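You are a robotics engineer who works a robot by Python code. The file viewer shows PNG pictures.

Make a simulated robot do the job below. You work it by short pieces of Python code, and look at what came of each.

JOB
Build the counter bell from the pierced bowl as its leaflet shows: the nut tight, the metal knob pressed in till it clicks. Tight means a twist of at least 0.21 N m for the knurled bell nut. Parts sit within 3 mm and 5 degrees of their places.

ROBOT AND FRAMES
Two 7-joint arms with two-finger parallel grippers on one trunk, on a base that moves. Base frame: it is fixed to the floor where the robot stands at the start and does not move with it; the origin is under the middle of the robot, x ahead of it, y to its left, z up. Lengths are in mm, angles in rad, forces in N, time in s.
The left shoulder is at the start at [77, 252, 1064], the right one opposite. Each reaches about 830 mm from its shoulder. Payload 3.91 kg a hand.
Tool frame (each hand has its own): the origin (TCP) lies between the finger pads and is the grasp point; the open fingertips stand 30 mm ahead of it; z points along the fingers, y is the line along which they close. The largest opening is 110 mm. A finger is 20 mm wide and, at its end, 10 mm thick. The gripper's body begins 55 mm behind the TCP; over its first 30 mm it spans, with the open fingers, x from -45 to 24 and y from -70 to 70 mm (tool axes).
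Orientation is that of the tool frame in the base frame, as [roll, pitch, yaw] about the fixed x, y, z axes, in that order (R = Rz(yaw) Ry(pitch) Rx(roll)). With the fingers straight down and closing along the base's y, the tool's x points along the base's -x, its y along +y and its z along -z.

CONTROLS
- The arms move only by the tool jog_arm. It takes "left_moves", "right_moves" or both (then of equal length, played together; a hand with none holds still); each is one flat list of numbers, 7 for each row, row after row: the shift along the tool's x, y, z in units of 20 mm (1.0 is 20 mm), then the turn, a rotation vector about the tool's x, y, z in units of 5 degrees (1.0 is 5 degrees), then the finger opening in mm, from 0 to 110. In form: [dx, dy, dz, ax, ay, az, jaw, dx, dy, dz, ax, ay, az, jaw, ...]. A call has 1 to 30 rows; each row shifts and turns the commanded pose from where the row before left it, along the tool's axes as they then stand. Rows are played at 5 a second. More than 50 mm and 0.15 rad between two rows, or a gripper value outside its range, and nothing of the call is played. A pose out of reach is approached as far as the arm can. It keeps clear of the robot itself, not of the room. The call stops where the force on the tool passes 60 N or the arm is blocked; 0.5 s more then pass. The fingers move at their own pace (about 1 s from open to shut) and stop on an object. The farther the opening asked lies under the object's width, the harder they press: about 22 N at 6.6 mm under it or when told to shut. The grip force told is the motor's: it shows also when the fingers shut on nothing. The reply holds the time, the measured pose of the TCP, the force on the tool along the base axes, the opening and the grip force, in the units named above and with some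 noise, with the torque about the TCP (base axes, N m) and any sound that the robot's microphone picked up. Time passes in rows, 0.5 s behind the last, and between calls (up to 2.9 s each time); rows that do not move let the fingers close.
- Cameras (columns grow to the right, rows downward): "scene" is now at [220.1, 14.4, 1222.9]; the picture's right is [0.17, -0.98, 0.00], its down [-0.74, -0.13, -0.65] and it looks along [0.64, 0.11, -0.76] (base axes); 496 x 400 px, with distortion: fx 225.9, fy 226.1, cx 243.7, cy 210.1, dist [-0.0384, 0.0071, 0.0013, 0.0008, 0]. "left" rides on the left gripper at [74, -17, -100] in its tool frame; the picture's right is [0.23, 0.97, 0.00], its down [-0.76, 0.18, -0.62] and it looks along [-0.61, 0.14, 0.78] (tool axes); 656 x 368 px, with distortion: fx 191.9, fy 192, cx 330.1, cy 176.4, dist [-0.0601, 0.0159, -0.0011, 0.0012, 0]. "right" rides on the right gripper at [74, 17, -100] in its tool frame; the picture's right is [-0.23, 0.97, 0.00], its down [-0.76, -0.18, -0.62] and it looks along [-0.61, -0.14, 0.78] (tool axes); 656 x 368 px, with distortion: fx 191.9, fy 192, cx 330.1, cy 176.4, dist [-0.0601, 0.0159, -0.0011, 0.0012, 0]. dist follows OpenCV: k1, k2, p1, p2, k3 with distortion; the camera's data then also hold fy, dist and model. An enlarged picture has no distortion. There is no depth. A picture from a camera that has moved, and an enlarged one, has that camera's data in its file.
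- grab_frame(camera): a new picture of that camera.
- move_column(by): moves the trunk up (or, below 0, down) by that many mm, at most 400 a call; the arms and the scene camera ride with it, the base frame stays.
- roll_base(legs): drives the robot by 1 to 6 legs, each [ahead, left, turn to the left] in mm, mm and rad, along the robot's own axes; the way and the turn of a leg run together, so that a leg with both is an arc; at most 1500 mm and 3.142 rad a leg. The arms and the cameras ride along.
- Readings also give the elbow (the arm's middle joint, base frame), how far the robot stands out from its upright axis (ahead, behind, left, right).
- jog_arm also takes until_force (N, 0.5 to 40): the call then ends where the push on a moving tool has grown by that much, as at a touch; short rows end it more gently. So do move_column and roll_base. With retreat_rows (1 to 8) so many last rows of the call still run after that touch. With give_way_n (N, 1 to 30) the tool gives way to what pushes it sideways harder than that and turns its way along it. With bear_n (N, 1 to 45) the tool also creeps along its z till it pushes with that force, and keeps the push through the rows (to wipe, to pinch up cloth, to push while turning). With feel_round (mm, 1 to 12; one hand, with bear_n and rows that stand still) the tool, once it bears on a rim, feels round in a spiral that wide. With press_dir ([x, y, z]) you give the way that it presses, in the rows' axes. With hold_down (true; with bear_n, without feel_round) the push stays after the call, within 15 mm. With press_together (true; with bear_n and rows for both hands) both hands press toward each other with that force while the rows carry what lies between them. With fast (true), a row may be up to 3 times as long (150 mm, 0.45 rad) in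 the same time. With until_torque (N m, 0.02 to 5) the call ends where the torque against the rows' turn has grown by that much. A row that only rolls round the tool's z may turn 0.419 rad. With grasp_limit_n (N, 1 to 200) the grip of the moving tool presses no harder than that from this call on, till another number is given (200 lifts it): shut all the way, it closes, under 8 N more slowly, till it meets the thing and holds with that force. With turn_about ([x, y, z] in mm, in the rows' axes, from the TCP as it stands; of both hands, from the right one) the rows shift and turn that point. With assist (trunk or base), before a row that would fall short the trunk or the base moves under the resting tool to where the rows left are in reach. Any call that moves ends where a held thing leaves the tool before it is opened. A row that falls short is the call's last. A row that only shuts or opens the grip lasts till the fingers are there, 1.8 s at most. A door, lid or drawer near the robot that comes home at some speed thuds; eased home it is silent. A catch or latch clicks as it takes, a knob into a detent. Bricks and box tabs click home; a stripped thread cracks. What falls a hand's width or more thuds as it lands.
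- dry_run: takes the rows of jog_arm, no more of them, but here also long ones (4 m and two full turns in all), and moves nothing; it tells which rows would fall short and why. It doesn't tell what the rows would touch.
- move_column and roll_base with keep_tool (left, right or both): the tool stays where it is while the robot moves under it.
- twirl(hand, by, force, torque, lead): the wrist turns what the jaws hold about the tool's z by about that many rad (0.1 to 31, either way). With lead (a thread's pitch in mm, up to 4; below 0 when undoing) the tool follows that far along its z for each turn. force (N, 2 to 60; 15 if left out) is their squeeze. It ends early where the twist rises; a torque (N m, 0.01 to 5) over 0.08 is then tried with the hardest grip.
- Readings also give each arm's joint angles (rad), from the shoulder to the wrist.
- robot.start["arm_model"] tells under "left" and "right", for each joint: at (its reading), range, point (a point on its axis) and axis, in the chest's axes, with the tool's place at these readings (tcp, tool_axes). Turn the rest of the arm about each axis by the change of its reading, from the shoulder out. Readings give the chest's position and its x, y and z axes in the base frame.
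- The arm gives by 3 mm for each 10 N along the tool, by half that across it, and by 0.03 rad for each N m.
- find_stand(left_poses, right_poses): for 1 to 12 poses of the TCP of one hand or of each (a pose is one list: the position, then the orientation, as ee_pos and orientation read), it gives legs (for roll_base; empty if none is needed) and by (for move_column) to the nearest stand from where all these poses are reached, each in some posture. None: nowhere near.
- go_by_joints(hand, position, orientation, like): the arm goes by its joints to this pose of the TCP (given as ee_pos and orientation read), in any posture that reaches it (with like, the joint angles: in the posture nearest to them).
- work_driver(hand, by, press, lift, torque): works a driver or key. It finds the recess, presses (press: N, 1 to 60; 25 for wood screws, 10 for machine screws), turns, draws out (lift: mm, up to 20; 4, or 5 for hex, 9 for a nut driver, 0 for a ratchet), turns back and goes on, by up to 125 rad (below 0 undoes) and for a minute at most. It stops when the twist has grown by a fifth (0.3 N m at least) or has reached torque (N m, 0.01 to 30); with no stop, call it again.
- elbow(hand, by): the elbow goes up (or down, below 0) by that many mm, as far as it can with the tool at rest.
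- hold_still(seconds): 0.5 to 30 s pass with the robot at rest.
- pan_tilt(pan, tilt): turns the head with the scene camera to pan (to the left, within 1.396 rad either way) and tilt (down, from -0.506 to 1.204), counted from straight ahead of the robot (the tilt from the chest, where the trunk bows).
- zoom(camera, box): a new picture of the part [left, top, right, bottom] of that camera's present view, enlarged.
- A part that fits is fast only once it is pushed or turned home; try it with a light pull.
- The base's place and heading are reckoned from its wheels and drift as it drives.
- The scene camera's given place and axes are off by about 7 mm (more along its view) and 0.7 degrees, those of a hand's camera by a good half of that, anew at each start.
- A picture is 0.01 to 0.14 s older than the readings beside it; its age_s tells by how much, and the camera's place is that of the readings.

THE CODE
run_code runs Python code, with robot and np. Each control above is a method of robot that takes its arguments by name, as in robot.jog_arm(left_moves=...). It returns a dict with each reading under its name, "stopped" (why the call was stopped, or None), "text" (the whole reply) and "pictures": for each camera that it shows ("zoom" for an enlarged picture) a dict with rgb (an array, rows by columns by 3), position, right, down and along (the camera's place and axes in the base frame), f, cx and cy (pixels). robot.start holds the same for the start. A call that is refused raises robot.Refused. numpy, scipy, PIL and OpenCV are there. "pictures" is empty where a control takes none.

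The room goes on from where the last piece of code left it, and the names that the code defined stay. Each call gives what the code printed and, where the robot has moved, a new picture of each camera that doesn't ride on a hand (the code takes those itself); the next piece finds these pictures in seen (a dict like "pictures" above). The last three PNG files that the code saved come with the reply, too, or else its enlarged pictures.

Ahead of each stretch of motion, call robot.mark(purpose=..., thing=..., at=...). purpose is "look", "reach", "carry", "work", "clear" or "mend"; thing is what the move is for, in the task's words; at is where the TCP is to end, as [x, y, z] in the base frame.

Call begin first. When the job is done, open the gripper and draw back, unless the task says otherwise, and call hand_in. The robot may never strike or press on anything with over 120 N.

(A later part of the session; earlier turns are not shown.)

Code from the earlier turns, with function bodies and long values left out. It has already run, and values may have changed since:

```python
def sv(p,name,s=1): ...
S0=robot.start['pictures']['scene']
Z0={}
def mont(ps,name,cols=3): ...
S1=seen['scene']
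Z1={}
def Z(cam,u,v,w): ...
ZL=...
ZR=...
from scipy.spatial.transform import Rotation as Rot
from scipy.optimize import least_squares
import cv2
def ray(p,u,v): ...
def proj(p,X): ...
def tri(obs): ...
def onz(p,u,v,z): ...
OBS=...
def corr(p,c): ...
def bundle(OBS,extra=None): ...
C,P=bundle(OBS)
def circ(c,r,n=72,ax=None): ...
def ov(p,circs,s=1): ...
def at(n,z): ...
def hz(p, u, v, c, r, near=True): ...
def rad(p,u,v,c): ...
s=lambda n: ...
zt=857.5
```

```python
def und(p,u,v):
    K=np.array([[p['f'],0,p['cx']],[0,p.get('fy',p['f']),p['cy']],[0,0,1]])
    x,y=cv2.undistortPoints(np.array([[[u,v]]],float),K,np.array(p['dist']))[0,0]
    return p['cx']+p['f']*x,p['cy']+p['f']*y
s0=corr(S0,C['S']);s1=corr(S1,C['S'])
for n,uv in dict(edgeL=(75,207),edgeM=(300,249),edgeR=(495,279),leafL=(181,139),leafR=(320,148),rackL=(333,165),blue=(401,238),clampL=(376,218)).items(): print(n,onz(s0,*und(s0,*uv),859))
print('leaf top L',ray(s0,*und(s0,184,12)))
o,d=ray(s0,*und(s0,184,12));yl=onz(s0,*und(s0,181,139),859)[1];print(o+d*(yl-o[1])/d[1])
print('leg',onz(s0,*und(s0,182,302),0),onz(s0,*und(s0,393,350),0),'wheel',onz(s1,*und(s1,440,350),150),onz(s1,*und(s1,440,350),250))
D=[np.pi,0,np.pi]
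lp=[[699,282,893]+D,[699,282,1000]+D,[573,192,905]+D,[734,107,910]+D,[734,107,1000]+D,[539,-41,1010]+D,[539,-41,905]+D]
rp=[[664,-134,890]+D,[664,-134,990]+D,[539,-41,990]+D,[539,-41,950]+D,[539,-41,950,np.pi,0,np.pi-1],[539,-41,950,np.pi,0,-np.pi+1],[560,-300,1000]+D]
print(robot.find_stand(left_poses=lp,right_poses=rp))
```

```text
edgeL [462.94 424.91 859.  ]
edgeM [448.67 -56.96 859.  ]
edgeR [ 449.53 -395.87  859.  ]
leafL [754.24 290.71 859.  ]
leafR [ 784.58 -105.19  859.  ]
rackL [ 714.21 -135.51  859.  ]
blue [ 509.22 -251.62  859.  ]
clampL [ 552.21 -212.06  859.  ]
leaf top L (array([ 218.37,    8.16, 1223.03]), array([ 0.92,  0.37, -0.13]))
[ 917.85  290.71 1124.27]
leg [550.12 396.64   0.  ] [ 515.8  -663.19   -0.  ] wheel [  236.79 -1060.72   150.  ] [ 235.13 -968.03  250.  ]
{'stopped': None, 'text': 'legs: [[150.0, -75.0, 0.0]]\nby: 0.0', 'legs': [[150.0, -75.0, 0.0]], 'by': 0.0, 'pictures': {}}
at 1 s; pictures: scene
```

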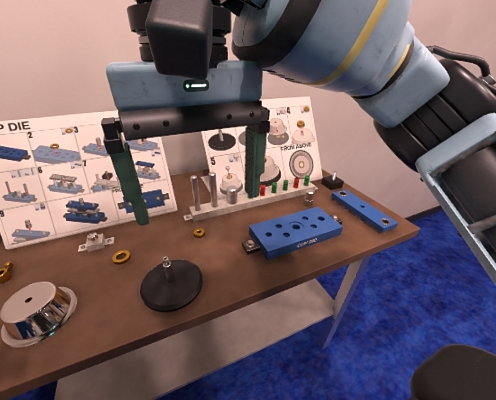

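```python
AM=robot.start['arm_model']
def fk(h,q,chest=None,pts=False):
    m=AM[h];R=np.eye(3);t=np.zeros(3);PP=[]
    for i in range(7):
        a=np.array(m['axis'][i]);p=np.array(m['point'][i]);PP.append(R@p+t)
        Ri=Rot.from_rotvec(a/np.linalg.norm(a)*(q[i]-m['at'][i])).as_matrix()
        t=t+R@(p-Ri@p);R=R@Ri
    X=R@np.array(m['tcp'])+t;T=R@np.array(m['tool_axes']).T
    cp,ca=chest
    if pts: return [cp+ca@p for p in PP]
    return cp+ca@X,ca@T
def chest_of(r): return np.array(r['chest position']),np.array(r['chest axes']).T
ch=chest_of(robot.start)
print(fk('left',robot.start['left_joint angles'],ch))
def RD(yaw=0,pitch=0): return Rot.from_euler('z',yaw).as_matrix()@Rot.from_euler('y',pitch).as_matrix()@np.diag([-1.,1,-1])
def ik(h,X,R,ch,q0):
    rg=np.array(AM[h]['range']);mid=rg.mean(1);hw=(rg[:,1]-rg[:,0])/2
    def f(q):
        x,T=fk(h,q,ch);return np.r_[x-X,300*Rot.from_matrix(T@R.T).as_rotvec(),1.0*((q-mid)/hw)**5]
    s=least_squares(f,np.clip(q0,rg[:,0]+.01,rg[:,1]-.01),bounds=(rg[:,0],rg[:,1]),max_nfev=60)
    return s.x,np.linalg.norm(s.fun[:6]),np.min(np.minimum(s.x-rg[:,0],rg[:,1]-s.x))
for off in ([70,0,0],[110,0,0],[110,-40,0],[110,0,60]):
    c=(ch[0]+off,ch[1]);print(off)
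    for h,ps in (('left',lp),('right',rp)):
        for p in ps:
            q,e,m=ik(h,np.array(p[:3]),Rot.from_euler('xyz',p[3:]).as_matrix(),c,robot.start[h+'_joint angles']);print('  ',h,p[:3],round(p[5],1),q,round(e,1),round(m,2))
```

```text
(array([ 440.77,  223.87, 1142.1 ]), array([[-1., -0.,  0.],
       [-0.,  1.,  0.],
       [-0.,  0., -1.]]))
[70, 0, 0]
   left [699, 282, 893] 3.1 [ 2.25  0.65 -1.72  1.26 -1.46  1.53 -2.54] 0.0 0.46
   left [699, 282, 1000] 3.1 [ 2.46  0.61 -1.77  1.17 -1.32  1.67 -2.59] 0.0 0.34
   left [573, 192, 905] 3.1 [ 2.32  0.74 -1.72  1.86 -1.44  1.51 -2.03] 0.0 0.5
   left [734, 107, 910] 3.1 [ 2.26  0.18 -1.74  0.88 -1.38  1.54 -2.45] 0.0 0.46
   left [734, 107, 1000] 3.1 [ 2.42  0.12 -1.78  0.76 -1.25  1.66 -2.52] 0.0 0.34
   left [539, -41, 1010] 3.1 [ 2.51  0.11 -1.62  1.51 -1.2   1.58 -1.74] 0.0 0.42
   left [539, -41, 905] 3.1 [ 2.32  0.12 -1.7   1.6  -1.38  1.46 -1.68] 0.0 0.52
   right [664, -134, 890] 3.1 [ 2.27  0.43 -1.74  1.39 -1.43  1.49 -2.2 ] 0.0 0.52
   right [664, -134, 990] 3.1 [ 2.46  0.4  -1.74  1.32 -1.27  1.61 -2.24] 0.0 0.4
   right [539, -41, 990] 3.1 [ 2.48  0.34 -1.64  1.74 -1.24  1.57 -1.76] 0.0 0.44
   right [539, -41, 950] 3.1 [ 2.41  0.35 -1.67  1.77 -1.32  1.51 -1.74] 0.0 0.49
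   right [539, -41, 950] 2.1 [ 2.41  0.35 -1.67  1.77 -1.31  1.51 -0.74] 0.0 0.49
   right [539, -41, 950] -2.1 [ 2.35  0.35 -1.6   1.77 -1.36  1.57 -2.72] 0.0 0.28
   right [560, -300, 1000] 3.1 [ 2.52  0.98 -1.69  1.85 -1.31  1.71 -2.27] 0.0 0.3
[110, 0, 0]
   left [699, 282, 893] 3.1 [ 2.27  0.76 -1.73  1.48 -1.47  1.52 -2.43] 0.0 0.49
   left [699, 282, 1000] 3.1 [ 2.49  0.72 -1.75  1.4  -1.32  1.67 -2.47] 0.0 0.34
   left [573, 192, 905] 3.1 [ 2.33  0.8  -1.71  2.02 -1.45  1.51 -1.93] 0.0 0.49
   left [734, 107, 910] 3.1 [ 2.29  0.3  -1.74  1.17 -1.38  1.52 -2.28] 0.0 0.49
   left [734, 107, 1000] 3.1 [ 2.46  0.26 -1.76  1.09 -1.25  1.63 -2.34] 0.0 0.38
   left [539, -41, 1010] 3.1 [ 2.51  0.13 -1.58  1.66 -1.19  1.58 -1.61] 0.0 0.43
   left [539, -41, 905] 3.1 [ 2.33  0.13 -1.69  1.74 -1.39  1.45 -1.55] 0.0 0.53
   right [664, -134, 890] 3.1 [ 2.28  0.51 -1.74  1.59 -1.44  1.48 -2.07] 0.0 0.53
   right [664, -134, 990] 3.1 [ 2.47  0.48 -1.72  1.53 -1.27  1.6  -2.12] 0.0 0.41
   right [539, -41, 990] 3.1 [ 2.48  0.37 -1.6   1.88 -1.23  1.56 -1.64] 0.0 0.44
   right [539, -41, 950] 3.1 [ 2.41  0.37 -1.65  1.92 -1.31  1.51 -1.62] 0.0 0.5
   right [539, -41, 950] 2.1 [ 2.41  0.37 -1.65  1.92 -1.31  1.51 -0.62] 0.0 0.5
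   right [539, -41, 950] -2.1 [ 2.37  0.38 -1.6   1.92 -1.34  1.55 -2.6 ] 0.0 0.4
   right [560, -300, 1000] 3.1 [ 2.52  1.07 -1.65  2.   -1.29  1.73 -2.19] 0.0 0.28
[110, -40, 0]
   left [699, 282, 893] 3.1 [ 2.26  0.83 -1.72  1.46 -1.48  1.53 -2.52] 0.0 0.48
   left [699, 282, 1000] 3.1 [ 2.49  0.79 -1.75  1.38 -1.34  1.69 -2.55] 0.0 0.32
   left [573, 192, 905] 3.1 [ 2.32  0.91 -1.71  2.04 -1.46  1.53 -2.02] 0.0 0.47
   left [734, 107, 910] 3.1 [ 2.29  0.39 -1.74  1.23 -1.39  1.52 -2.32] 0.0 0.49
   left [734, 107, 1000] 3.1 [ 2.46  0.36 -1.76  1.15 -1.26  1.63 -2.37] 0.0 0.38
   left [539, -41, 1010] 3.1 [ 2.51  0.25 -1.58  1.76 -1.2   1.58 -1.63] 0.0 0.43
   left [539, -41, 905] 3.1 [ 2.33  0.25 -1.69  1.85 -1.4   1.45 -1.56] 0.0 0.56
   right [664, -134, 890] 3.1 [ 2.28  0.4  -1.74  1.54 -1.43  1.47 -2.03] 0.0 0.54
   right [664, -134, 990] 3.1 [ 2.47  0.38 -1.71  1.47 -1.26  1.59 -2.07] 0.0 0.42
   right [539, -41, 990] 3.1 [ 2.48  0.25 -1.6   1.79 -1.23  1.55 -1.61] 0.0 0.45
   right [539, -41, 950] 3.1 [ 2.41  0.25 -1.64  1.83 -1.31  1.5  -1.59] 0.0 0.51
   right [539, -41, 950] 2.1 [ 2.41  0.25 -1.64  1.83 -1.31  1.5  -0.59] 0.0 0.51
   right [539, -41, 950] -2.1 [ 2.37  0.26 -1.6   1.83 -1.34  1.55 -2.58] 0.0 0.43
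   right [560, -300, 1000] 3.1 [ 2.52  0.97 -1.64  2.01 -1.27  1.7  -2.08] 0.0 0.31
[110, 0, 60]
   left [699, 282, 893] 3.1 [ 2.14  0.76 -1.71  1.48 -1.55  1.44 -2.43] 0.0 0.57
   left [699, 282, 1000] 3.1 [ 2.37  0.75 -1.74  1.46 -1.4   1.58 -2.44] 0.0 0.42
   left [573, 192, 905] 3.1 [ 2.19  0.8  -1.73  2.02 -1.59  1.45 -1.92] 0.0 0.49
   left [734, 107, 910] 3.1 [ 2.18  0.3  -1.73  1.18 -1.48  1.45 -2.27] 0.0 0.55
   left [734, 107, 1000] 3.1 [ 2.35  0.29 -1.75  1.16 -1.33  1.55 -2.3 ] 0.0 0.46
   left [539, -41, 1010] 3.1 [ 2.41  0.13 -1.64  1.72 -1.3   1.5  -1.57] 0.0 0.51
   left [539, -41, 905] 3.1 [ 2.21  0.12 -1.74  1.74 -1.52  1.4  -1.53] 0.0 0.53
   right [664, -134, 890] 3.1 [ 2.16  0.5  -1.74  1.58 -1.55  1.42 -2.06] 0.0 0.59
   right [664, -134, 990] 3.1 [ 2.36  0.5  -1.73  1.58 -1.37  1.52 -2.09] 0.0 0.48
   right [539, -41, 990] 3.1 [ 2.38  0.37 -1.67  1.93 -1.36  1.49 -1.6 ] 0.0 0.52
   right [539, -41, 950] 3.1 [ 2.31  0.37 -1.71  1.94 -1.45  1.44 -1.59] 0.0 0.56
   right [539, -41, 950] 2.1 [ 2.31  0.37 -1.71  1.94 -1.45  1.44 -0.59] 0.0 0.56
   right [539, -41, 950] -2.1 [ 2.28  0.37 -1.68  1.95 -1.46  1.47 -2.58] 0.0 0.42
   right [560, -300, 1000] 3.1 [ 2.39  1.1  -1.67  2.06 -1.4   1.63 -2.18] 0.0 0.38
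at 1 s; pictures: none, as the robot has not moved
```

```python
robot.mark(purpose='reach',thing='clapper',at=[538,224,1142])
r=robot.roll_base(legs=[[100,0,0]]); print(r['text'])
robot.mark(purpose='look',thing='counter bell parts',at=r['left_ee_pos'])
r=robot.pan_tilt(pan=0.12,tilt=0.88); ST=r
print(r['left_ee_pos'],r['right_ee_pos'],r['robot x, y, heading'])
```

```text
time_s: 2.9
left_ee_pos: [537.8, 225.3, 1142.2]
left_orientation: [-3.141, 0.0, -3.138]
left_wrist_force: [-0.2, -0.1, 0.1]
left_torque: [-0.05, 0.0, -0.03]
left_grip_width: 109.9
left_grasp_force: 0.1
left_joint angles: [2.608, 0.768, -1.356, 1.77, -1.086, 2.011, -1.99]
left_elbow: [402.5, 464.2, 1190.2]
right_ee_pos: [521.1, -91.1, 1133.7]
right_orientation: [3.14, 0.0, 3.141]
right_wrist_force: [0.1, -0.3, -0.9]
right_torque: [-0.03, 0.02, -0.04]
right_grip_width: 110.2
right_grasp_force: 0.1
right_joint angles: [2.477, 0.417, -1.183, 1.731, -1.134, 2.011, -1.662]
right_elbow: [469.7, -361.0, 1180.4]
trunk travel left (down, up): [-327.0, 187.0]
robot x, y, heading: [95.5, -2.9, 0.0]
stands out: [490.0, 311.0, 535.0, 433.0]
chest position: [159.0, -0.5, 1074.3]
chest axes: [[0.8463, 0.0015, -0.5328], [-0.0018, 1.0, 0.0], [0.5328, 0.001, 0.8463]]
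head pan, tilt: [-0.452, 0.602]
[538.4, 224.6, 1141.9] [520.6, -91.2, 1134.1] [95.9, -2.9, 0.0]
at 4 s; pictures: scene
```

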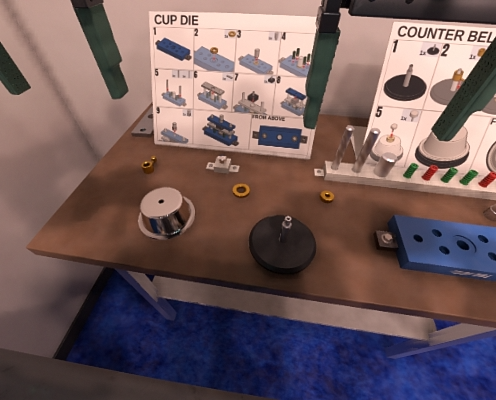

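```python
from scipy import ndimage as ndi
from scipy.optimize import minimize
CK=dict(scene='S',left='L',right='R')
def look(cam,X,size=60,full=None):
    p=full or robot.grab_frame(camera=cam)['pictures'][cam]
    pc=corr(p,C[CK[cam]]);u,v=proj(pc,X);dep=(np.asarray(X)-pc['position'])@pc['along']
    H,W=p['rgb'].shape[:2]
    h=max(size*p['f']/dep,H/10);w=h*W/H
    if not(0<u<W and 0<v<H and dep>0): return None
    u=np.clip(u,w/2,W-w/2);v=np.clip(v,h/2,H-h/2)
    z=robot.zoom(camera=cam,box=[max(0,int(u-w/2)),max(0,int(v-h/2)),min(W,int(u+w/2)),min(H,int(v+h/2))])['pictures']['zoom'];z['c']=CK[cam];return z
def cc(z): return corr(z,C[z['c']])
def cfit(z,X,r,search=8,pol=0,arc=None,dr=0.12):
    # fit a level circle (about radius r) near X to the picture's edges; pol +1: brighter outside
    p=cc(z);g=ndi.gaussian_filter(np.asarray(z['rgb'],float).mean(2),1.0);X=np.asarray(X,float)
    t=np.linspace(0,2*np.pi,72,endpoint=False) if arc is None else np.radians(np.concatenate([np.arange(a,b,4) for a,b in arc]))
    e=np.stack([np.cos(t),np.sin(t),0*t],1);mm=((X-p['position'])@p['along'])/p['f']
    def sc(x,w):
        c=X+[x[0],x[1],0];a=proj(p,c+(x[2]+w)*e);b=proj(p,c+(x[2]-w)*e)
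        d=ndi.map_coordinates(g,a.T[::-1],order=1,mode='nearest')-ndi.map_coordinates(g,b.T[::-1],order=1,mode='nearest')
        d=np.abs(d) if pol==0 else pol*d
        return -np.mean(np.sign(d)*np.sqrt(np.abs(d)+4)-2*np.sign(d))
    st=max(0.4,2*mm);gr=np.arange(-search,search+.01,st)
    b=min(((sc((a,b_,r),st*1.2),a,b_) for a in gr for b_ in gr))
    x=np.array([b[1],b[2],r])
    for w in (st,1.5*mm):
        x=minimize(lambda x:sc(x,w)+100*max(0,abs(x[2]/r-1)-dr),x,method='Nelder-Mead',options=dict(initial_simplex=x+np.r_[np.zeros((1,3)),np.eye(3)*0.3],xatol=.005,fatol=1e-3)).x
    c=X+[x[0],x[1],0];return c,x[2],proj(p,c),-sc(x,1.5*mm)
def crop(z,circs,uv,n=260):
    im=ov(cc(z),circs)['rgb'];im=np.pad(im,((n,n),(n,n),(0,0)));u,v=int(uv[0])+n//2,int(uv[1])+n//2
    return {'rgb':im[v:v+n,u:u+n]}
FE=dict(clap=(7.8,1),nut=(5.2,1),post=(2.6,1),bowl=(5,1),ring=(10,1))
V={n:[] for n in FE}
for c,ZZ in (('S',Z0),('S',Z1),('L',ZL),('R',ZR)):
    for n in FE:
        k='post2' if n=='post' and c!='S' else n
        if k in ZZ: ZZ[k]['c']=c;ZZ[k]['st']=0;V[n].append(ZZ[k])
for cam in CK:
    full=robot.grab_frame(camera=cam)['pictures'][cam]
    for n in FE:
        z=look(cam,P[n],60,full)
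        if z: z['st']=1;V[n].append(z)
tiles=[]
for n in FE:
    for z in V[n]:
        c,rr,uv,q=cfit(z,P[n],FE[n][0],search=2 if z['st']==0 else 10,pol=FE[n][1]);z['uv']=uv;z['q']=q
        print(n,z['c'],z['st'],c,round(rr,2),round(q,1));tiles.append(crop(z,[(c,rr)],uv,200))
mont(tiles,'a.png',7)
KN=[look(cam,P['knob'],60) for cam in CK]; mont(KN,'b.png',2)
```

```text
clap S 0 [698.73 282.45 878.39] 7.62 5.3
clap L 0 [698.8  282.22 878.39] 7.75 5.1
clap R 0 [699.08 282.02 878.39] 7.64 4.9
clap S 1 [699.77 283.69 878.39] 7.67 5.6
clap L 1 [700.54 284.59 878.39] 7.84 5.3
clap R 1 [700.01 282.25 878.39] 7.67 5.1
nut S 0 [ 663.34 -133.78  868.45] 5.17 4.9
nut S 0 [ 663.04 -133.94  868.45] 5.21 4.8
nut L 0 [ 664.02 -134.02  868.45] 5.18 5.1
nut R 0 [ 663.47 -134.26  868.45] 5.28 4.8
nut S 1 [ 665.01 -132.66  868.45] 5.22 5.5
nut L 1 [ 665.3  -130.74  868.45] 5.22 5.4
nut R 1 [ 664.82 -133.24  868.45] 5.36 4.6
post S 0 [539.22 -40.61 933.83] 2.54 7.7
post S 0 [539.14 -40.7  933.83] 2.56 7.7
post L 0 [539.27 -40.47 933.83] 2.56 7.0
post R 0 [538.93 -40.84 933.83] 2.65 5.3
post S 1 [540.36 -39.66 933.83] 2.6 7.2
post L 1 [540.54 -37.63 933.83] 2.58 6.7
post R 1 [539.97 -40.74 933.83] 2.77 3.8
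bowl S 0 [572.6  191.78 902.96] 5.17 8.0
bowl S 0 [572.76 191.86 902.96] 5.13 8.3
bowl L 0 [573.   191.75 902.96] 5.25 9.7
bowl R 0 [572.63 191.39 902.96] 5.03 8.0
bowl S 1 [573.76 192.75 902.96] 5.27 8.3
bowl L 1 [574.92 194.15 902.96] 5.33 9.3
bowl R 1 [573.85 191.73 902.96] 5.25 7.8
ring S 0 [658.04  51.49 866.  ] 10.33 4.1
ring S 0 [658.1   51.33 866.  ] 10.34 4.0
ring R 0 [658.47  51.07 866.  ] 10.44 3.9
ring S 1 [659.4  52.7 866. ] 10.39 3.8
ring L 1 [660.03  54.57 866.  ] 10.37 2.2
ring R 1 [661.77  44.95 866.  ] 9.89 0.7
tile 200 200
tile 656 394
at 4 s; pictures: a.png, b.png
```

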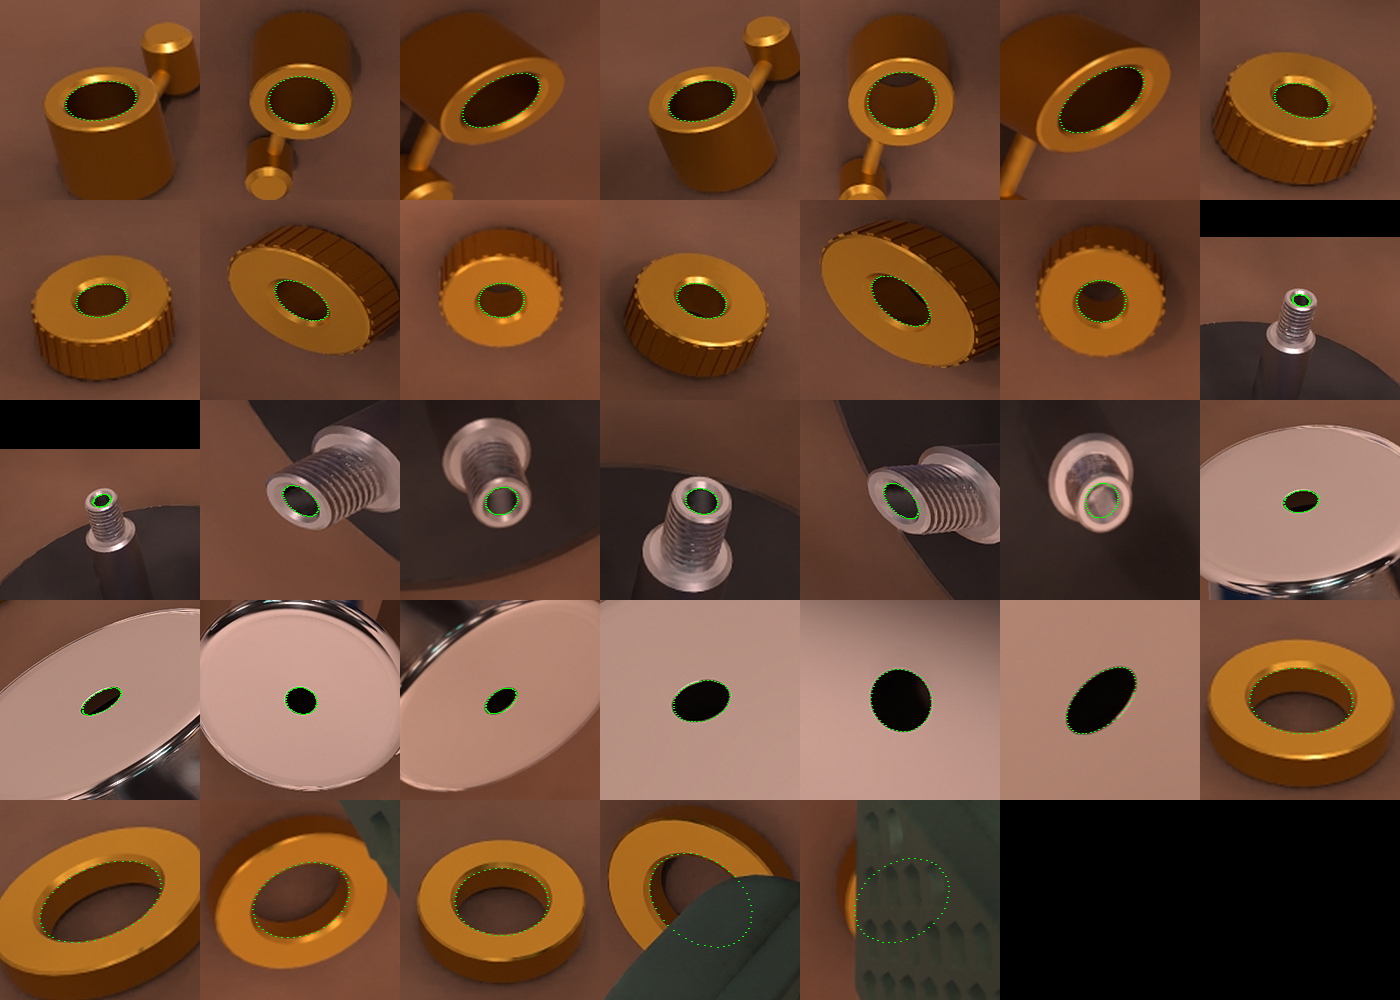

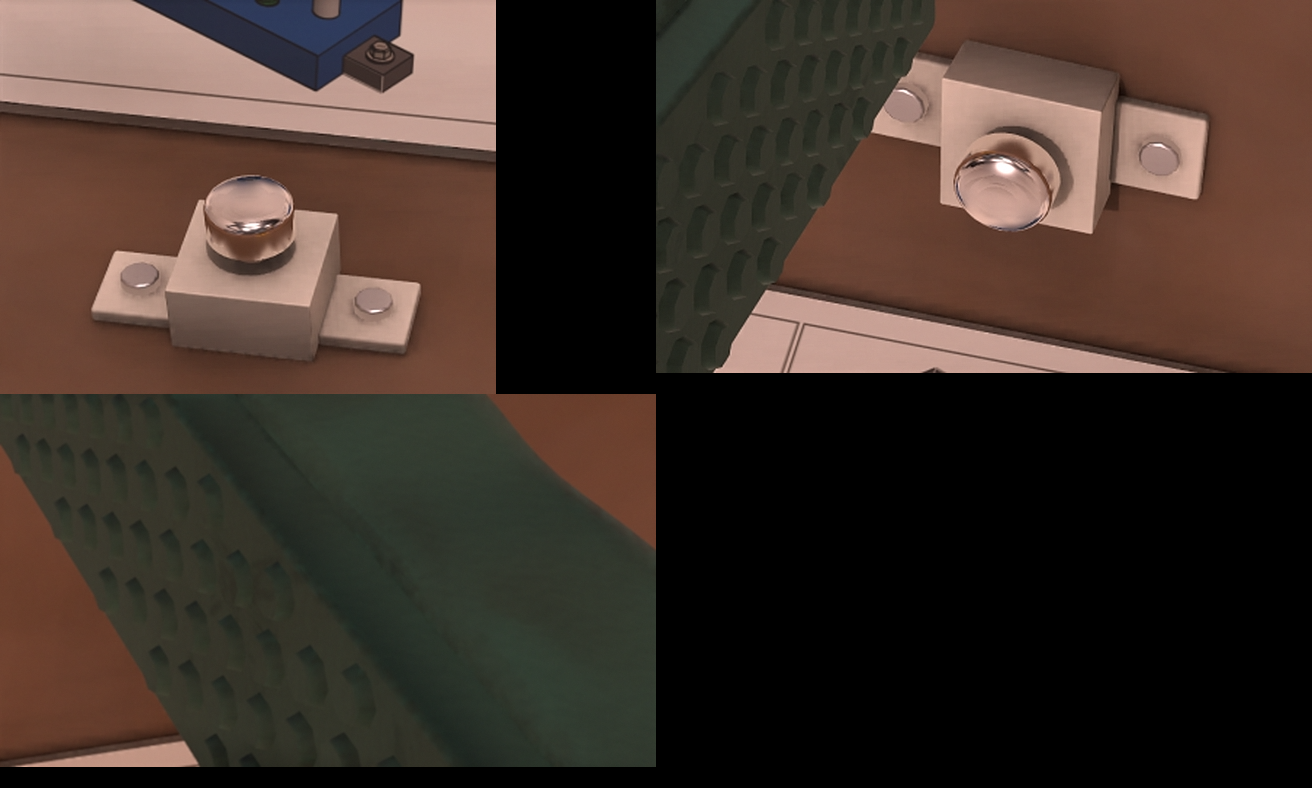

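```python
S2=seen['scene'];s2=corr(S2,C['S'])
print('wall',onz(s0,*und(s0,60,352),50),onz(s0,*und(s0,128,238),50))
zl=look('left',[735,-190,960],110);zs=look('scene',[735,-190,960],110);mont([zl,zs],'a.png')
def pose(h,r=None):
    r=r or ST;return np.array(r[h+'_ee_pos'],float),Rot.from_euler('xyz',r[h+'_orientation']).as_matrix()
JAW=dict(left=110,right=110)
def curve(pts,blend):
    pts=[np.asarray(p,float) for p in pts];out=[pts[0]]
    for i in range(1,len(pts)-1):
        a,b,c=pts[i-1:i+2];la,lc=np.linalg.norm(b-a),np.linalg.norm(c-b)
        da=min(blend,la*(.5 if i>1 else .9));dc=min(blend,lc*(.5 if i<len(pts)-2 else .9))
        p0=b+(a-b)/la*da;p2=b+(c-b)/lc*dc
        out+=[(1-t)**2*p0+2*t*(1-t)*b+t*t*p2 for t in np.linspace(0,1,15)]
    out.append(pts[-1]);out=np.array(out);s=np.r_[0,np.cumsum(np.linalg.norm(np.diff(out,axis=0),axis=1))]
    return out,s
def ease(n):
    t=(np.arange(n)+.5)/n;v=np.minimum(1,np.minimum(t,1-t)/0.3+0.05);return np.r_[0,np.cumsum(v)/v.sum()]
def nrows(h,way,R=None,step=30,blend=40,**k):
    X0,R0=pose(h);c,s=curve([X0]+list(way),blend);a=0 if R is None else Rot.from_matrix(R0.T@R).magnitude()
    return int(min(30,max(2,np.ceil(1.42*s[-1]/step),np.ceil(1.45*a/0.13))))
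def rows(h,way,R=None,jaw=None,n=None,step=30,blend=40,jw=(0,.8),rw=(0,1)):
    X0,R0=pose(h);R=R0 if R is None else R;n=n or nrows(h,way,R,step,blend)
    c,s=curve([X0]+list(way),blend);rv=Rot.from_matrix(R0.T@R).as_rotvec();j0=JAW[h];jaw=j0 if jaw is None else jaw
    out=[];Xp,Rp=X0,R0
    for e in ease(n)[1:]:
        X=np.array([np.interp(e*s[-1],s,c[:,k]) for k in range(3)]);Rn=R0@Rot.from_rotvec(rv*np.clip((e-rw[0])/(rw[1]-rw[0]),0,1)).as_matrix()
        j=j0+(jaw-j0)*np.clip((e-jw[0])/(jw[1]-jw[0]),0,1)
        if abs(j-jaw)<3.5: j=jaw
        elif abs(j-j0)<3.5: j=j0
        out+=list(Rp.T@(X-Xp)/20)+list(np.degrees(Rot.from_matrix(Rp.T@Rn).as_rotvec())/5)+[j];Xp,Rp=X,Rn
    return [float(x) for x in out]
def show(r,hs=('left','right')):
    print('t',r['time_s'],'stopped:',r['stopped'])
    for h in hs:
        X,R=pose(h,r);print(' ',h,X,'tilt',np.degrees(R[:2,2]),'yaw',round(np.degrees(np.arctan2(-R[0,1],R[1,1])),1),'F',r[h+'_wrist_force'],'T',r[h+'_torque'],'w',r[h+'_grip_width'],'g',r[h+'_grasp_force'])
    for l in r['text'].split('\n'):
        if l.split(':')[0] not in robot.start: print('  >',l)
def jog(**k):
    global ST
    r=robot.jog_arm(**k);ST=r;hs=[h for h in JAW if h+'_moves' in k]
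    for h in hs: JAW[h]=k[h+'_moves'][-1]
    show(r,hs);return r
def go(h,way,R=None,jaw=None,opts={},**k): return jog(**{h+'_moves':rows(h,way,R,jaw,**k)},**opts)
lm=rows('left',[[698,283,1020],[700,283,955]],RD(),50,n=13);rm=rows('right',[[560,-290,1010]],RD(.3),50,n=13)
print(robot.dry_run(left_moves=lm,right_moves=rm)['text'])
```

```text
wall [215.56 849.58  50.  ] [840.89 848.04  50.  ]
tile 656 394
every row is in reach
at 4 s; pictures: scene, a.png
```

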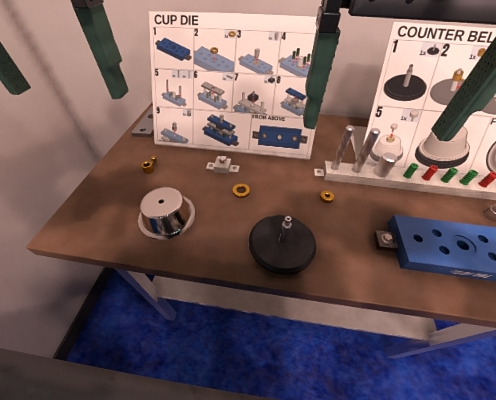

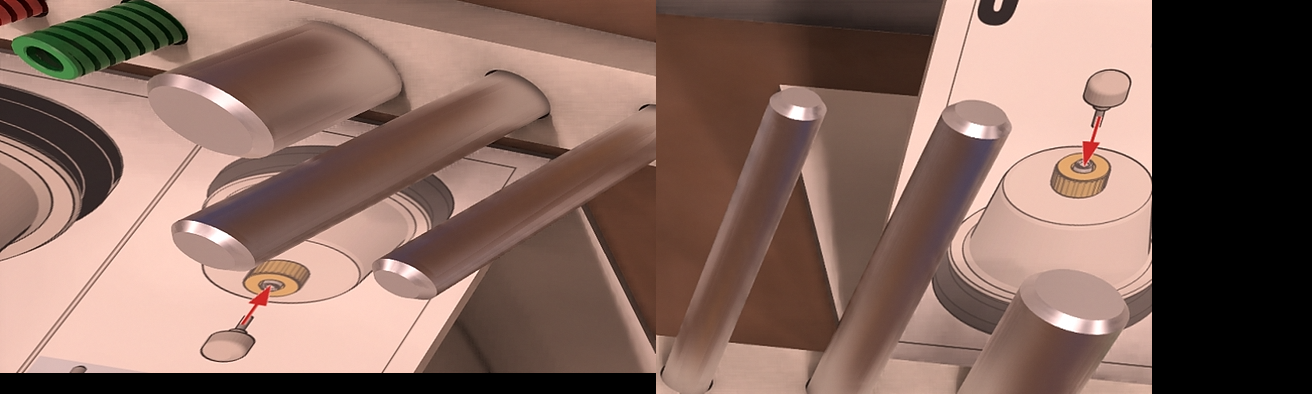

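```python
print('pin1',tri([(cc(zl),403,283),(cc(zs),799-656,98)]),'pin2',tri([(cc(zl),209,250),(cc(zs),977-656,113)]))
robot.mark(purpose='reach',thing='clapper',at=[700,283,893])
jog(left_moves=lm,right_moves=rm)
def survey(st,names,cams=CK,search=6,size=60,name='a.png',n=260):
    tiles=[];out={}
    for cam in cams:
        full=robot.grab_frame(camera=cam)['pictures'][cam];out[cam]=full
        for nm in names:
            z=look(cam,P[nm],size,full)
            if z is None: continue
            c,rr,uv,q=cfit(z,P[nm],FE[nm][0],search=search,pol=FE[nm][1]);z.update(uv=uv,q=q,st=st,rr=rr);V[nm].append(z);out[cam,nm]=z
            print(nm,cam,c,round(rr,2),round(q,1));tiles.append(crop(z,[(c,rr)],uv,n))
    mont(tiles,name,5);return out
o=survey(2,['clap','post','bowl','nut']);mont([o['left'],o['right']],'b.png')
```

```text
pin1 (array([ 748.46, -154.27,  981.6 ]), [np.float64(0.8), np.float64(0.8)]) pin2 (array([ 746.17, -203.14,  982.47]), [np.float64(0.6), np.float64(0.6)])
t 7.3 stopped: None
  left [700.6 284.  955. ] tilt [-0.06 -0.15] yaw 0.1 F [0.3, 0.3, 0.7] T [0.0, 0.01, -0.03] w 50.3 g 0.1
  right [ 560.9 -291.4 1009.3] tilt [-0.1  -0.07] yaw 17.1 F [0.5, -0.3, -0.6] T [0.02, -0.01, 0.0] w 50.4 g 0.1
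  > left joints allow a turn about the tool's z of: [0.524, -5.585]
  > right joints allow a turn about the tool's z of: [5.585, -0.524]
clap scene [699.64 283.64 878.39] 7.66 5.6
post scene [540.2  -39.61 933.83] 2.62 7.0
bowl scene [573.51 192.66 902.96] 5.16 4.5
nut scene [ 664.84 -132.56  868.45] 5.22 5.2
clap left [700.85 286.25 878.39] 7.8 4.2
clap right [700.73 281.14 878.39] 7.37 4.2
post right [540.31 -40.91 933.83] 2.44 6.4
nut right [ 665.35 -135.45  868.45] 5.25 4.3
tile 260 260
tile 656 368
at 7 s; pictures: scene, a.png, b.png
```

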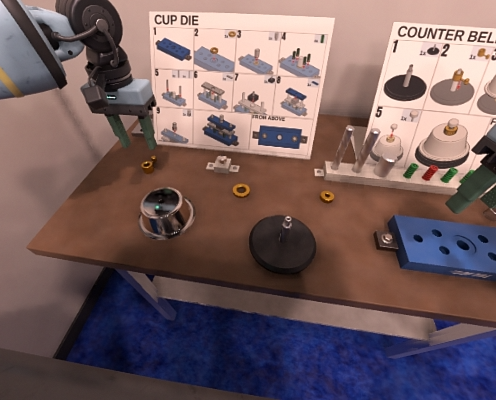

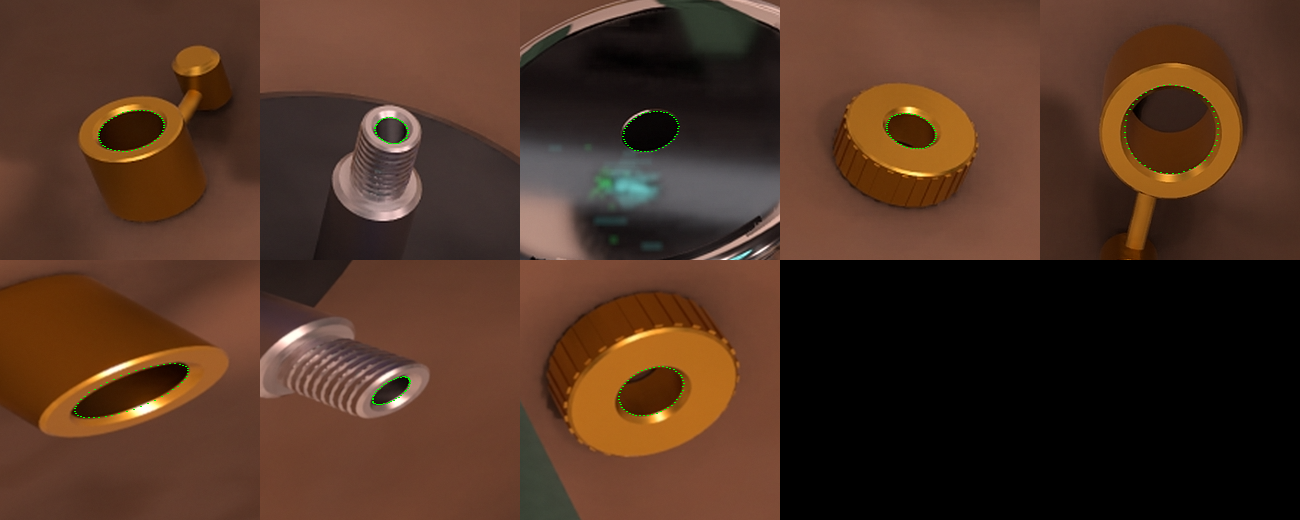

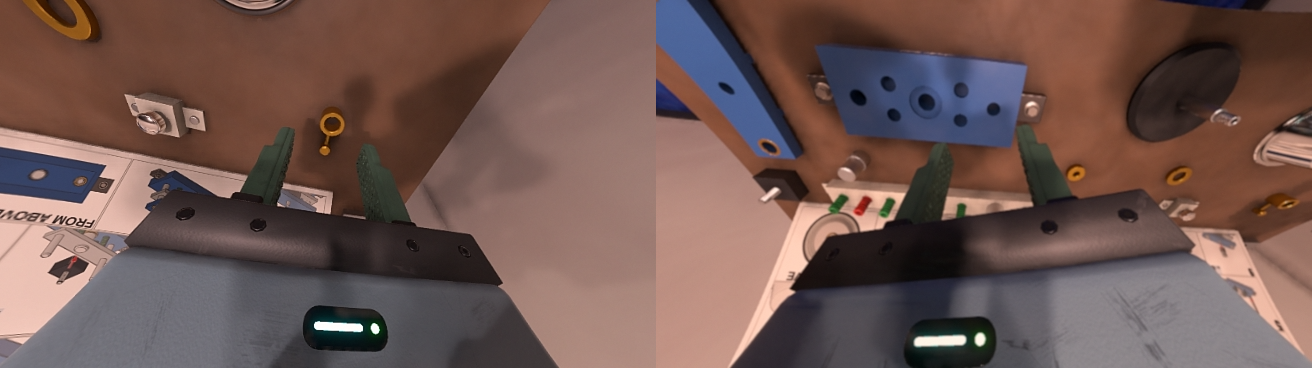

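```python
XL,RL=pose('left');XR,RR=pose('right');PL2=(XL,RL);PR2=(XR,RR)
fl=robot.zoom(camera='left',box=[240,105,420,206])['pictures']['zoom'];fl['c']='L'
fr=robot.zoom(camera='right',box=[236,105,416,206])['pictures']['zoom'];fr['c']='R'
fs=look('scene',XL+[0,0,-45],130)
frl=look('right',XL+[0,0,-45],130)
def fing(z,X,R,w,s=2):
    im=cv2.resize(np.asarray(z['rgb']).astype('uint8'),None,fx=s,fy=s,interpolation=cv2.INTER_CUBIC);im=(255*(im/255)**.7).astype('uint8')
    for sy in (-1,1):
        for x,zz in ((10,30),(-10,30),(0,30),(10,0),(-10,0)):
            u,v=(proj(cc(z),X+R@[x,sy*w/2,zz])+.5)*s-.5;cv2.circle(im,(int(round(u)),int(round(v))),2,(255,255,0),-1)
    return {'rgb':im}
sv(fing(fl,XL,RL,50.3),'a.png');sv(fing(fr,XR,RR,50.4),'b.png');mont([fing(fs,XL,RL,50.3)],'c.png')
KN2=look('left',P['knob'],60)
```

```text
tile 992 788
at 7 s; pictures: a.png, b.png, c.png
```

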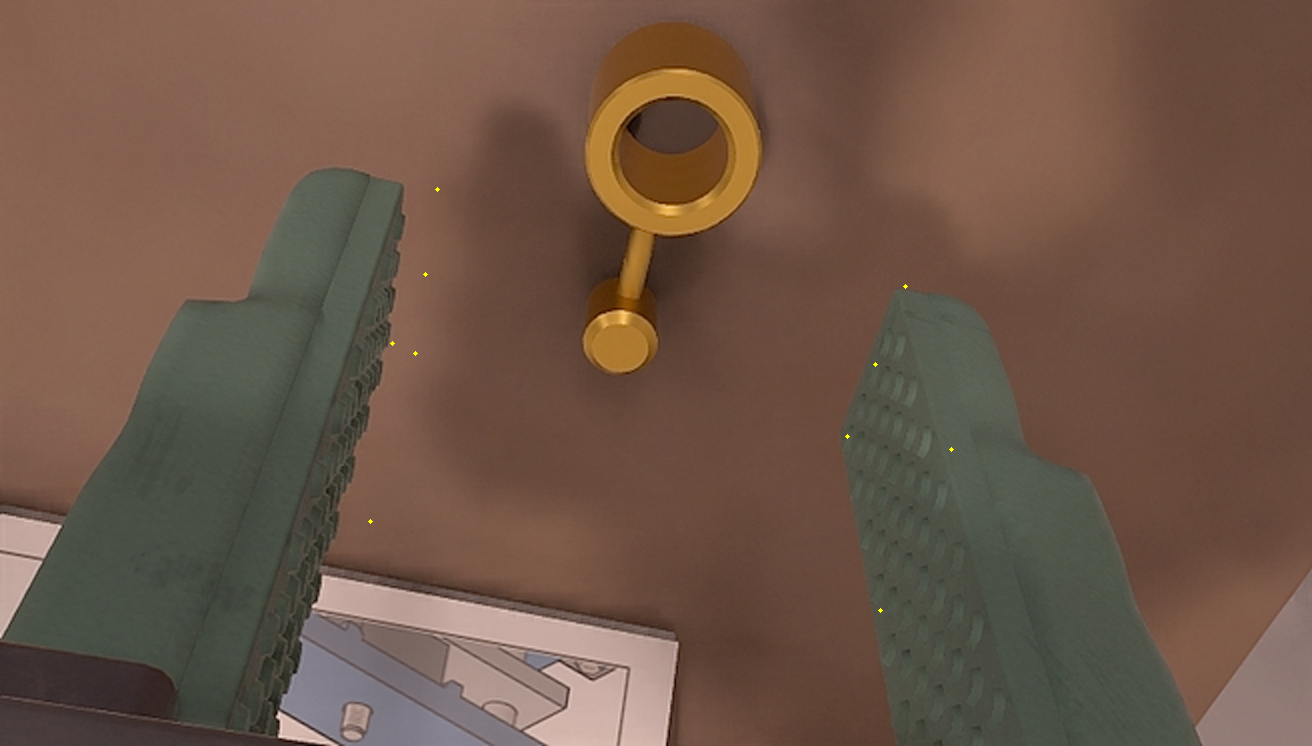

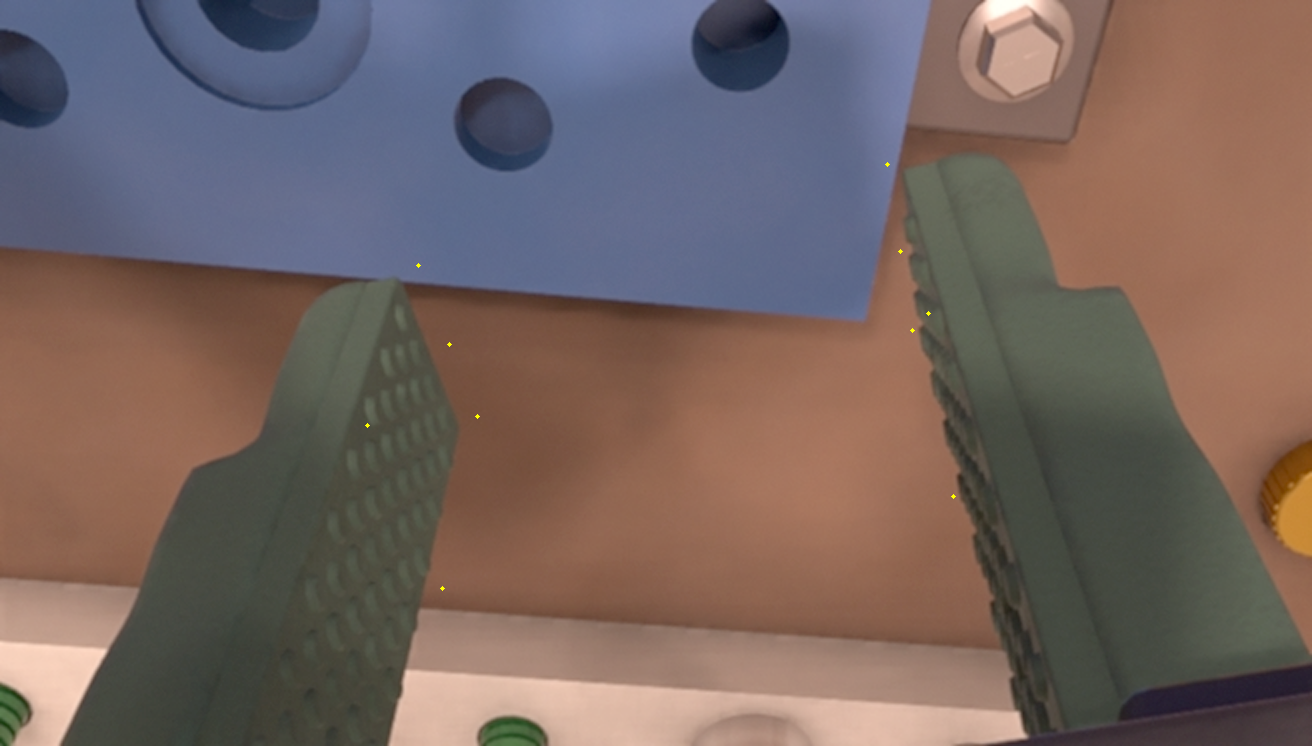

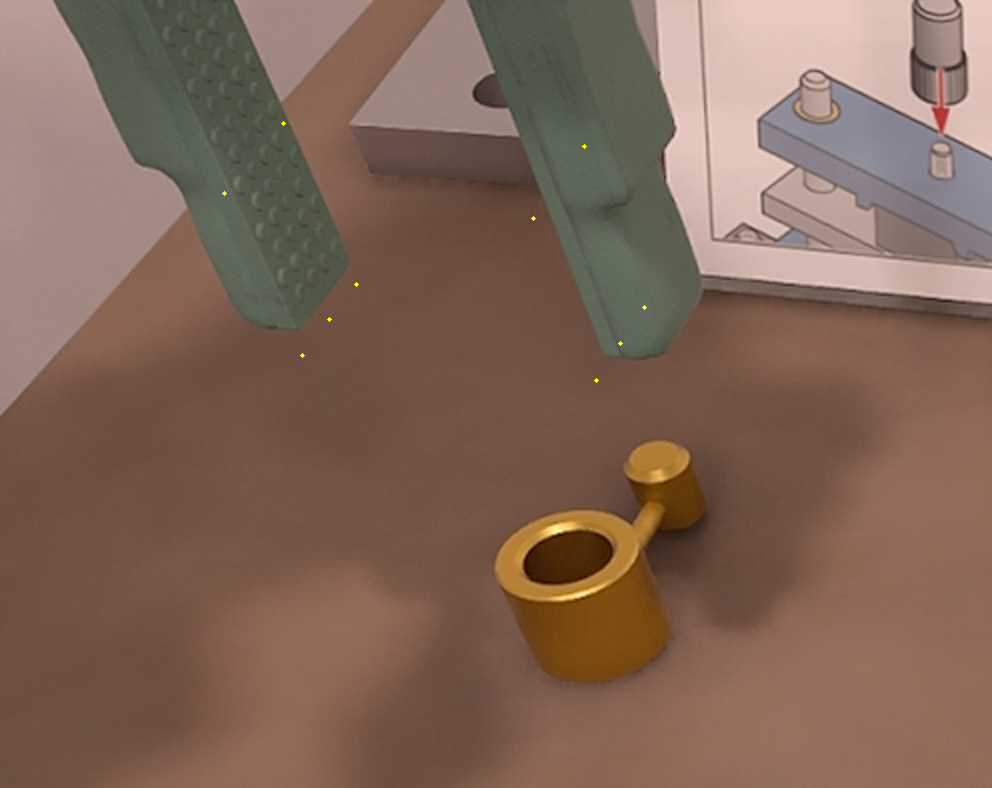

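```python
V['ring']=[z for z in V['ring'] if z['q']>3]
def addv(n,z,c,st,u,v): 
    y={k:z[k] for k in z};y.update(c=c,st=st,uv=np.array([u,v],float));V.setdefault(n,[]).append(y)
for n in ('knob','scr1','scr2'):
    V[n]=[]
    for c,p,u,v in OBS[n]: addv(n,p,c,0,u,v)
addv('scr1',KN[0],'S',1,140,275);addv('scr2',KN[0],'S',1,373.5,300);addv('scr1',KN[1],'L',1,1159-656,159);addv('scr2',KN[1],'L',1,904-656,104)
FO=[]
def addf(z,st,XR_,w,sx,sy,u,v,s=2): FO.append(dict(z=z,st=st,X=XR_[0],R=XR_[1],w=w,sx=sx,sy=sy,uv=(np.array([u,v])+.5)/s-.5))
addf(fl,None,PL2,50.3,1,-1,404,183);addf(fl,None,PL2,50.3,1,1,898,291);addf(fl,None,PL2,50.3,-1,1,841,433)
addf(fr,None,PR2,50.4,1,-1,400,279);addf(fr,None,PR2,50.4,-1,-1,459,427);addf(fr,None,PR2,50.4,1,1,904,169)
addf(fs,2,PL2,50.3,1,1,298,330);addf(fs,2,PL2,50.3,-1,1,350,263);addf(fs,2,PL2,50.3,1,-1,604,355)
def bundle2(verbose=True):
    global FG
    names=[n for n in V if len(V[n])>1];keys=sorted({(z['c'],z['st']) for n in names for z in V[n]})
    x0=np.r_[C['S'],C['L'],C['R'],np.zeros(3+3),np.concatenate([P[n] for n in names]),np.zeros(6*len(keys))];k0=24+3*len(names)
    def un(x): return dict(S=x[:6],L=x[6:12],R=x[12:18]),{n:x[24+3*i:27+3*i] for i,n in enumerate(names)},{k:x[k0+6*i:k0+6*i+6] for i,k in enumerate(keys)}
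    def f(x):
        C_,P_,E=un(x);r=[x[:6]/[4,4,6,.007,.007,.007],x[6:12]/[2.3,2.3,3.5,.004,.004,.004],x[12:18]/[2.3,2.3,3.5,.004,.004,.004],x[18:21]/[2,2,.003],x[21:24]/[.5,.7,.4]]
        for k in keys: r.append(E[k]/(np.array([.4,.4,.4,.0012,.0012,.0012])*(.6 if k[0]=='S' else 2 if k[1]==1 else 1)))
        for n in names:
            for z in V[n]:
                o,d=ray(corr(z,C_[z['c']]+E[z['c'],z['st']]),*z['uv']);X=P_[n]
                if z['st']==0: X=X+[x[18]-x[20]*X[1],x[19]+x[20]*X[0],0]
                r.append(np.cross(X-o,d)/(.5 if n=='knob' else .2))
        for F in FO:
            o,d=ray(corr(F['z'],C_[F['z']['c']]),*F['uv']);X=F['X']+F['R']@[F['sx']*(9.7+x[21]),F['sy']*(F['w']/2+.8+x[22]),30+x[23]]
            r.append(np.cross(X-o,d)/(.2 if F['st'] is None else .7))
        return np.concatenate(r)
    s=least_squares(f,x0,x_scale='jac',max_nfev=6);x=s.x;sd=np.sqrt(np.diag(np.linalg.inv(s.jac.T@s.jac)))
    C_,P_,E=un(x);C.update(C_);P.update(P_);FG=x[21:24];print('cost',s.cost,len(s.fun),'shift',x[18:21],'fing',FG)
    for c in C: print(c,C[c][:3],np.degrees(C[c][3:]))
    for i,n in enumerate(names): print(n,P[n],sd[24+3*i:27+3*i])
    if verbose:
        for k in keys: print(k,E[k][:3],np.degrees(E[k][3:]))
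bundle2()
print(onz(cc(o['left','clap']),*o['left','clap']['uv'],P['clap'][2]))
print('table',hz(cc(Z0['clap']),205,279,P['clap'],11.5),hz(cc(Z0['nut']),240,662-394,P['nut'],13.5))
for cam in CK: print(cfit(o[cam,'clap'],P['clap'],7.6,2,1))
```

```text
cost 19.926845968648525 261 shift [ 0.14  0.02 -0.  ] fing [-0.05  0.41 -0.06]
S [5.73 4.41 0.63] [-0.61 -0.19 -0.64]
L [1.46 0.21 0.63] [-0.13  0.15  0.18]
R [ 2.36 -1.22  3.86] [-0.06  0.12 -0.08]
clap [704.97 289.28 868.98] [0.64 0.48 0.91]
nut [ 668.99 -133.37  860.44] [0.56 0.33 0.78]
post [541.95 -39.43 927.7 ] [0.42 0.31 0.72]
bowl [576.4  196.1  894.86] [0.47 0.36 0.82]
ring [663.95  54.32 857.04] [0.94 0.36 1.1 ]
knob [740.18 110.83 881.3 ] [1.31 0.46 1.2 ]
scr1 [739.36 140.71 855.98] [0.7  0.37 0.89]
scr2 [737.2   80.51 856.47] [0.68 0.35 0.86]
('L', 0) [ 0.06 -0.15 -0.  ] [0.01 0.01 0.05]
('L', 1) [-0.35 -0.46 -0.46] [ 0.03 -0.03 -0.01]
('L', 2) [-0.15  0.12  0.04] [-0.01 -0.02 -0.  ]
('R', 0) [ 0.17  0.25 -0.03] [-0.03  0.08  0.02]
('R', 1) [ 0.76  0.02 -0.84] [-0.05  0.07  0.  ]
('R', 2) [ 0.06 -0.07  0.32] [ 0.02 -0.06 -0.03]
('S', 0) [0.05 0.   0.06] [ 0.01  0.01 -0.01]
('S', 1) [-0.    0.03 -0.01] [-0.01 -0.    0.  ]
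('S', 2) [ 0.01 -0.02 -0.02] [-0.    0.    0.01]
[704.7  289.47 868.98]
table 849.8529427891133 850.284279952587
(array([704.94, 289.31, 868.98]), np.float64(7.795045339893879), array([251.72, 206.06]), np.float64(5.56199534762683))
(array([704.69, 289.45, 868.98]), np.float64(8.186731836636937), array([350.31, 208.  ]), np.float64(4.21454226164455))
(array([705.72, 292.18, 868.98]), np.float64(7.500551691375629), array([422.28, 191.8 ]), np.float64(4.119298161481143))
at 7 s; pictures: none, as the robot has not moved
```

```python
FE.update(clap=(7.9,1),nut=(5.3,1),post=(2.65,1),bowl=(5.3,1))
robot.mark(purpose='reach',thing='clapper',at=[704.8,289.4,885])
go('left',[[704.8,289.4,920],[704.8,289.4,885]],RD(),44,step=20)
def grip(h,w,**k): return jog(**{h+'_moves':[0,0,0,0,0,0,w]},**k)
if abs(ST['left_wrist_force'][2])<4:
    grip('left',0,grasp_limit_n=20)
f2=robot.zoom(camera='left',box=[240,105,420,206])['pictures']['zoom'];f2['c']='L'
o=survey(3,['clap'],['scene','left'],search=3);V['clap']=V['clap'][:-2];sv(f2,'b.png',1.5)
```

```text
t 8.9 stopped: None
  left [704.5 288.7 885.1] tilt [ 0.   -0.15] yaw 0.1 F [-0.8, 0.2, -0.2] T [0.02, -0.02, -0.01] w 44.5 g 0.1
  > left joints allow a turn about the tool's z of: [0.524, -5.411]
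t 9.7 stopped: None
  left [704.4 288.8 884.8] tilt [ 0.   -0.15] yaw 0.1 F [-0.1, -0.3, -0.1] T [-0.02, -0.01, -0.01] w 0.0 g 16.7
  > left_mean force: [-0.14, 0.16, 0.11]
  > right_mean force: [0.0, -0.23, -0.03]
  > left joints allow a turn about the tool's z of: [0.524, -5.411]
clap scene [704.49 290.36 868.98] 7.39 0.2
clap left [706.01 286.84 868.98] 8.11 0.1
tile 260 260
at 10 s; pictures: scene, a.png, b.png
```

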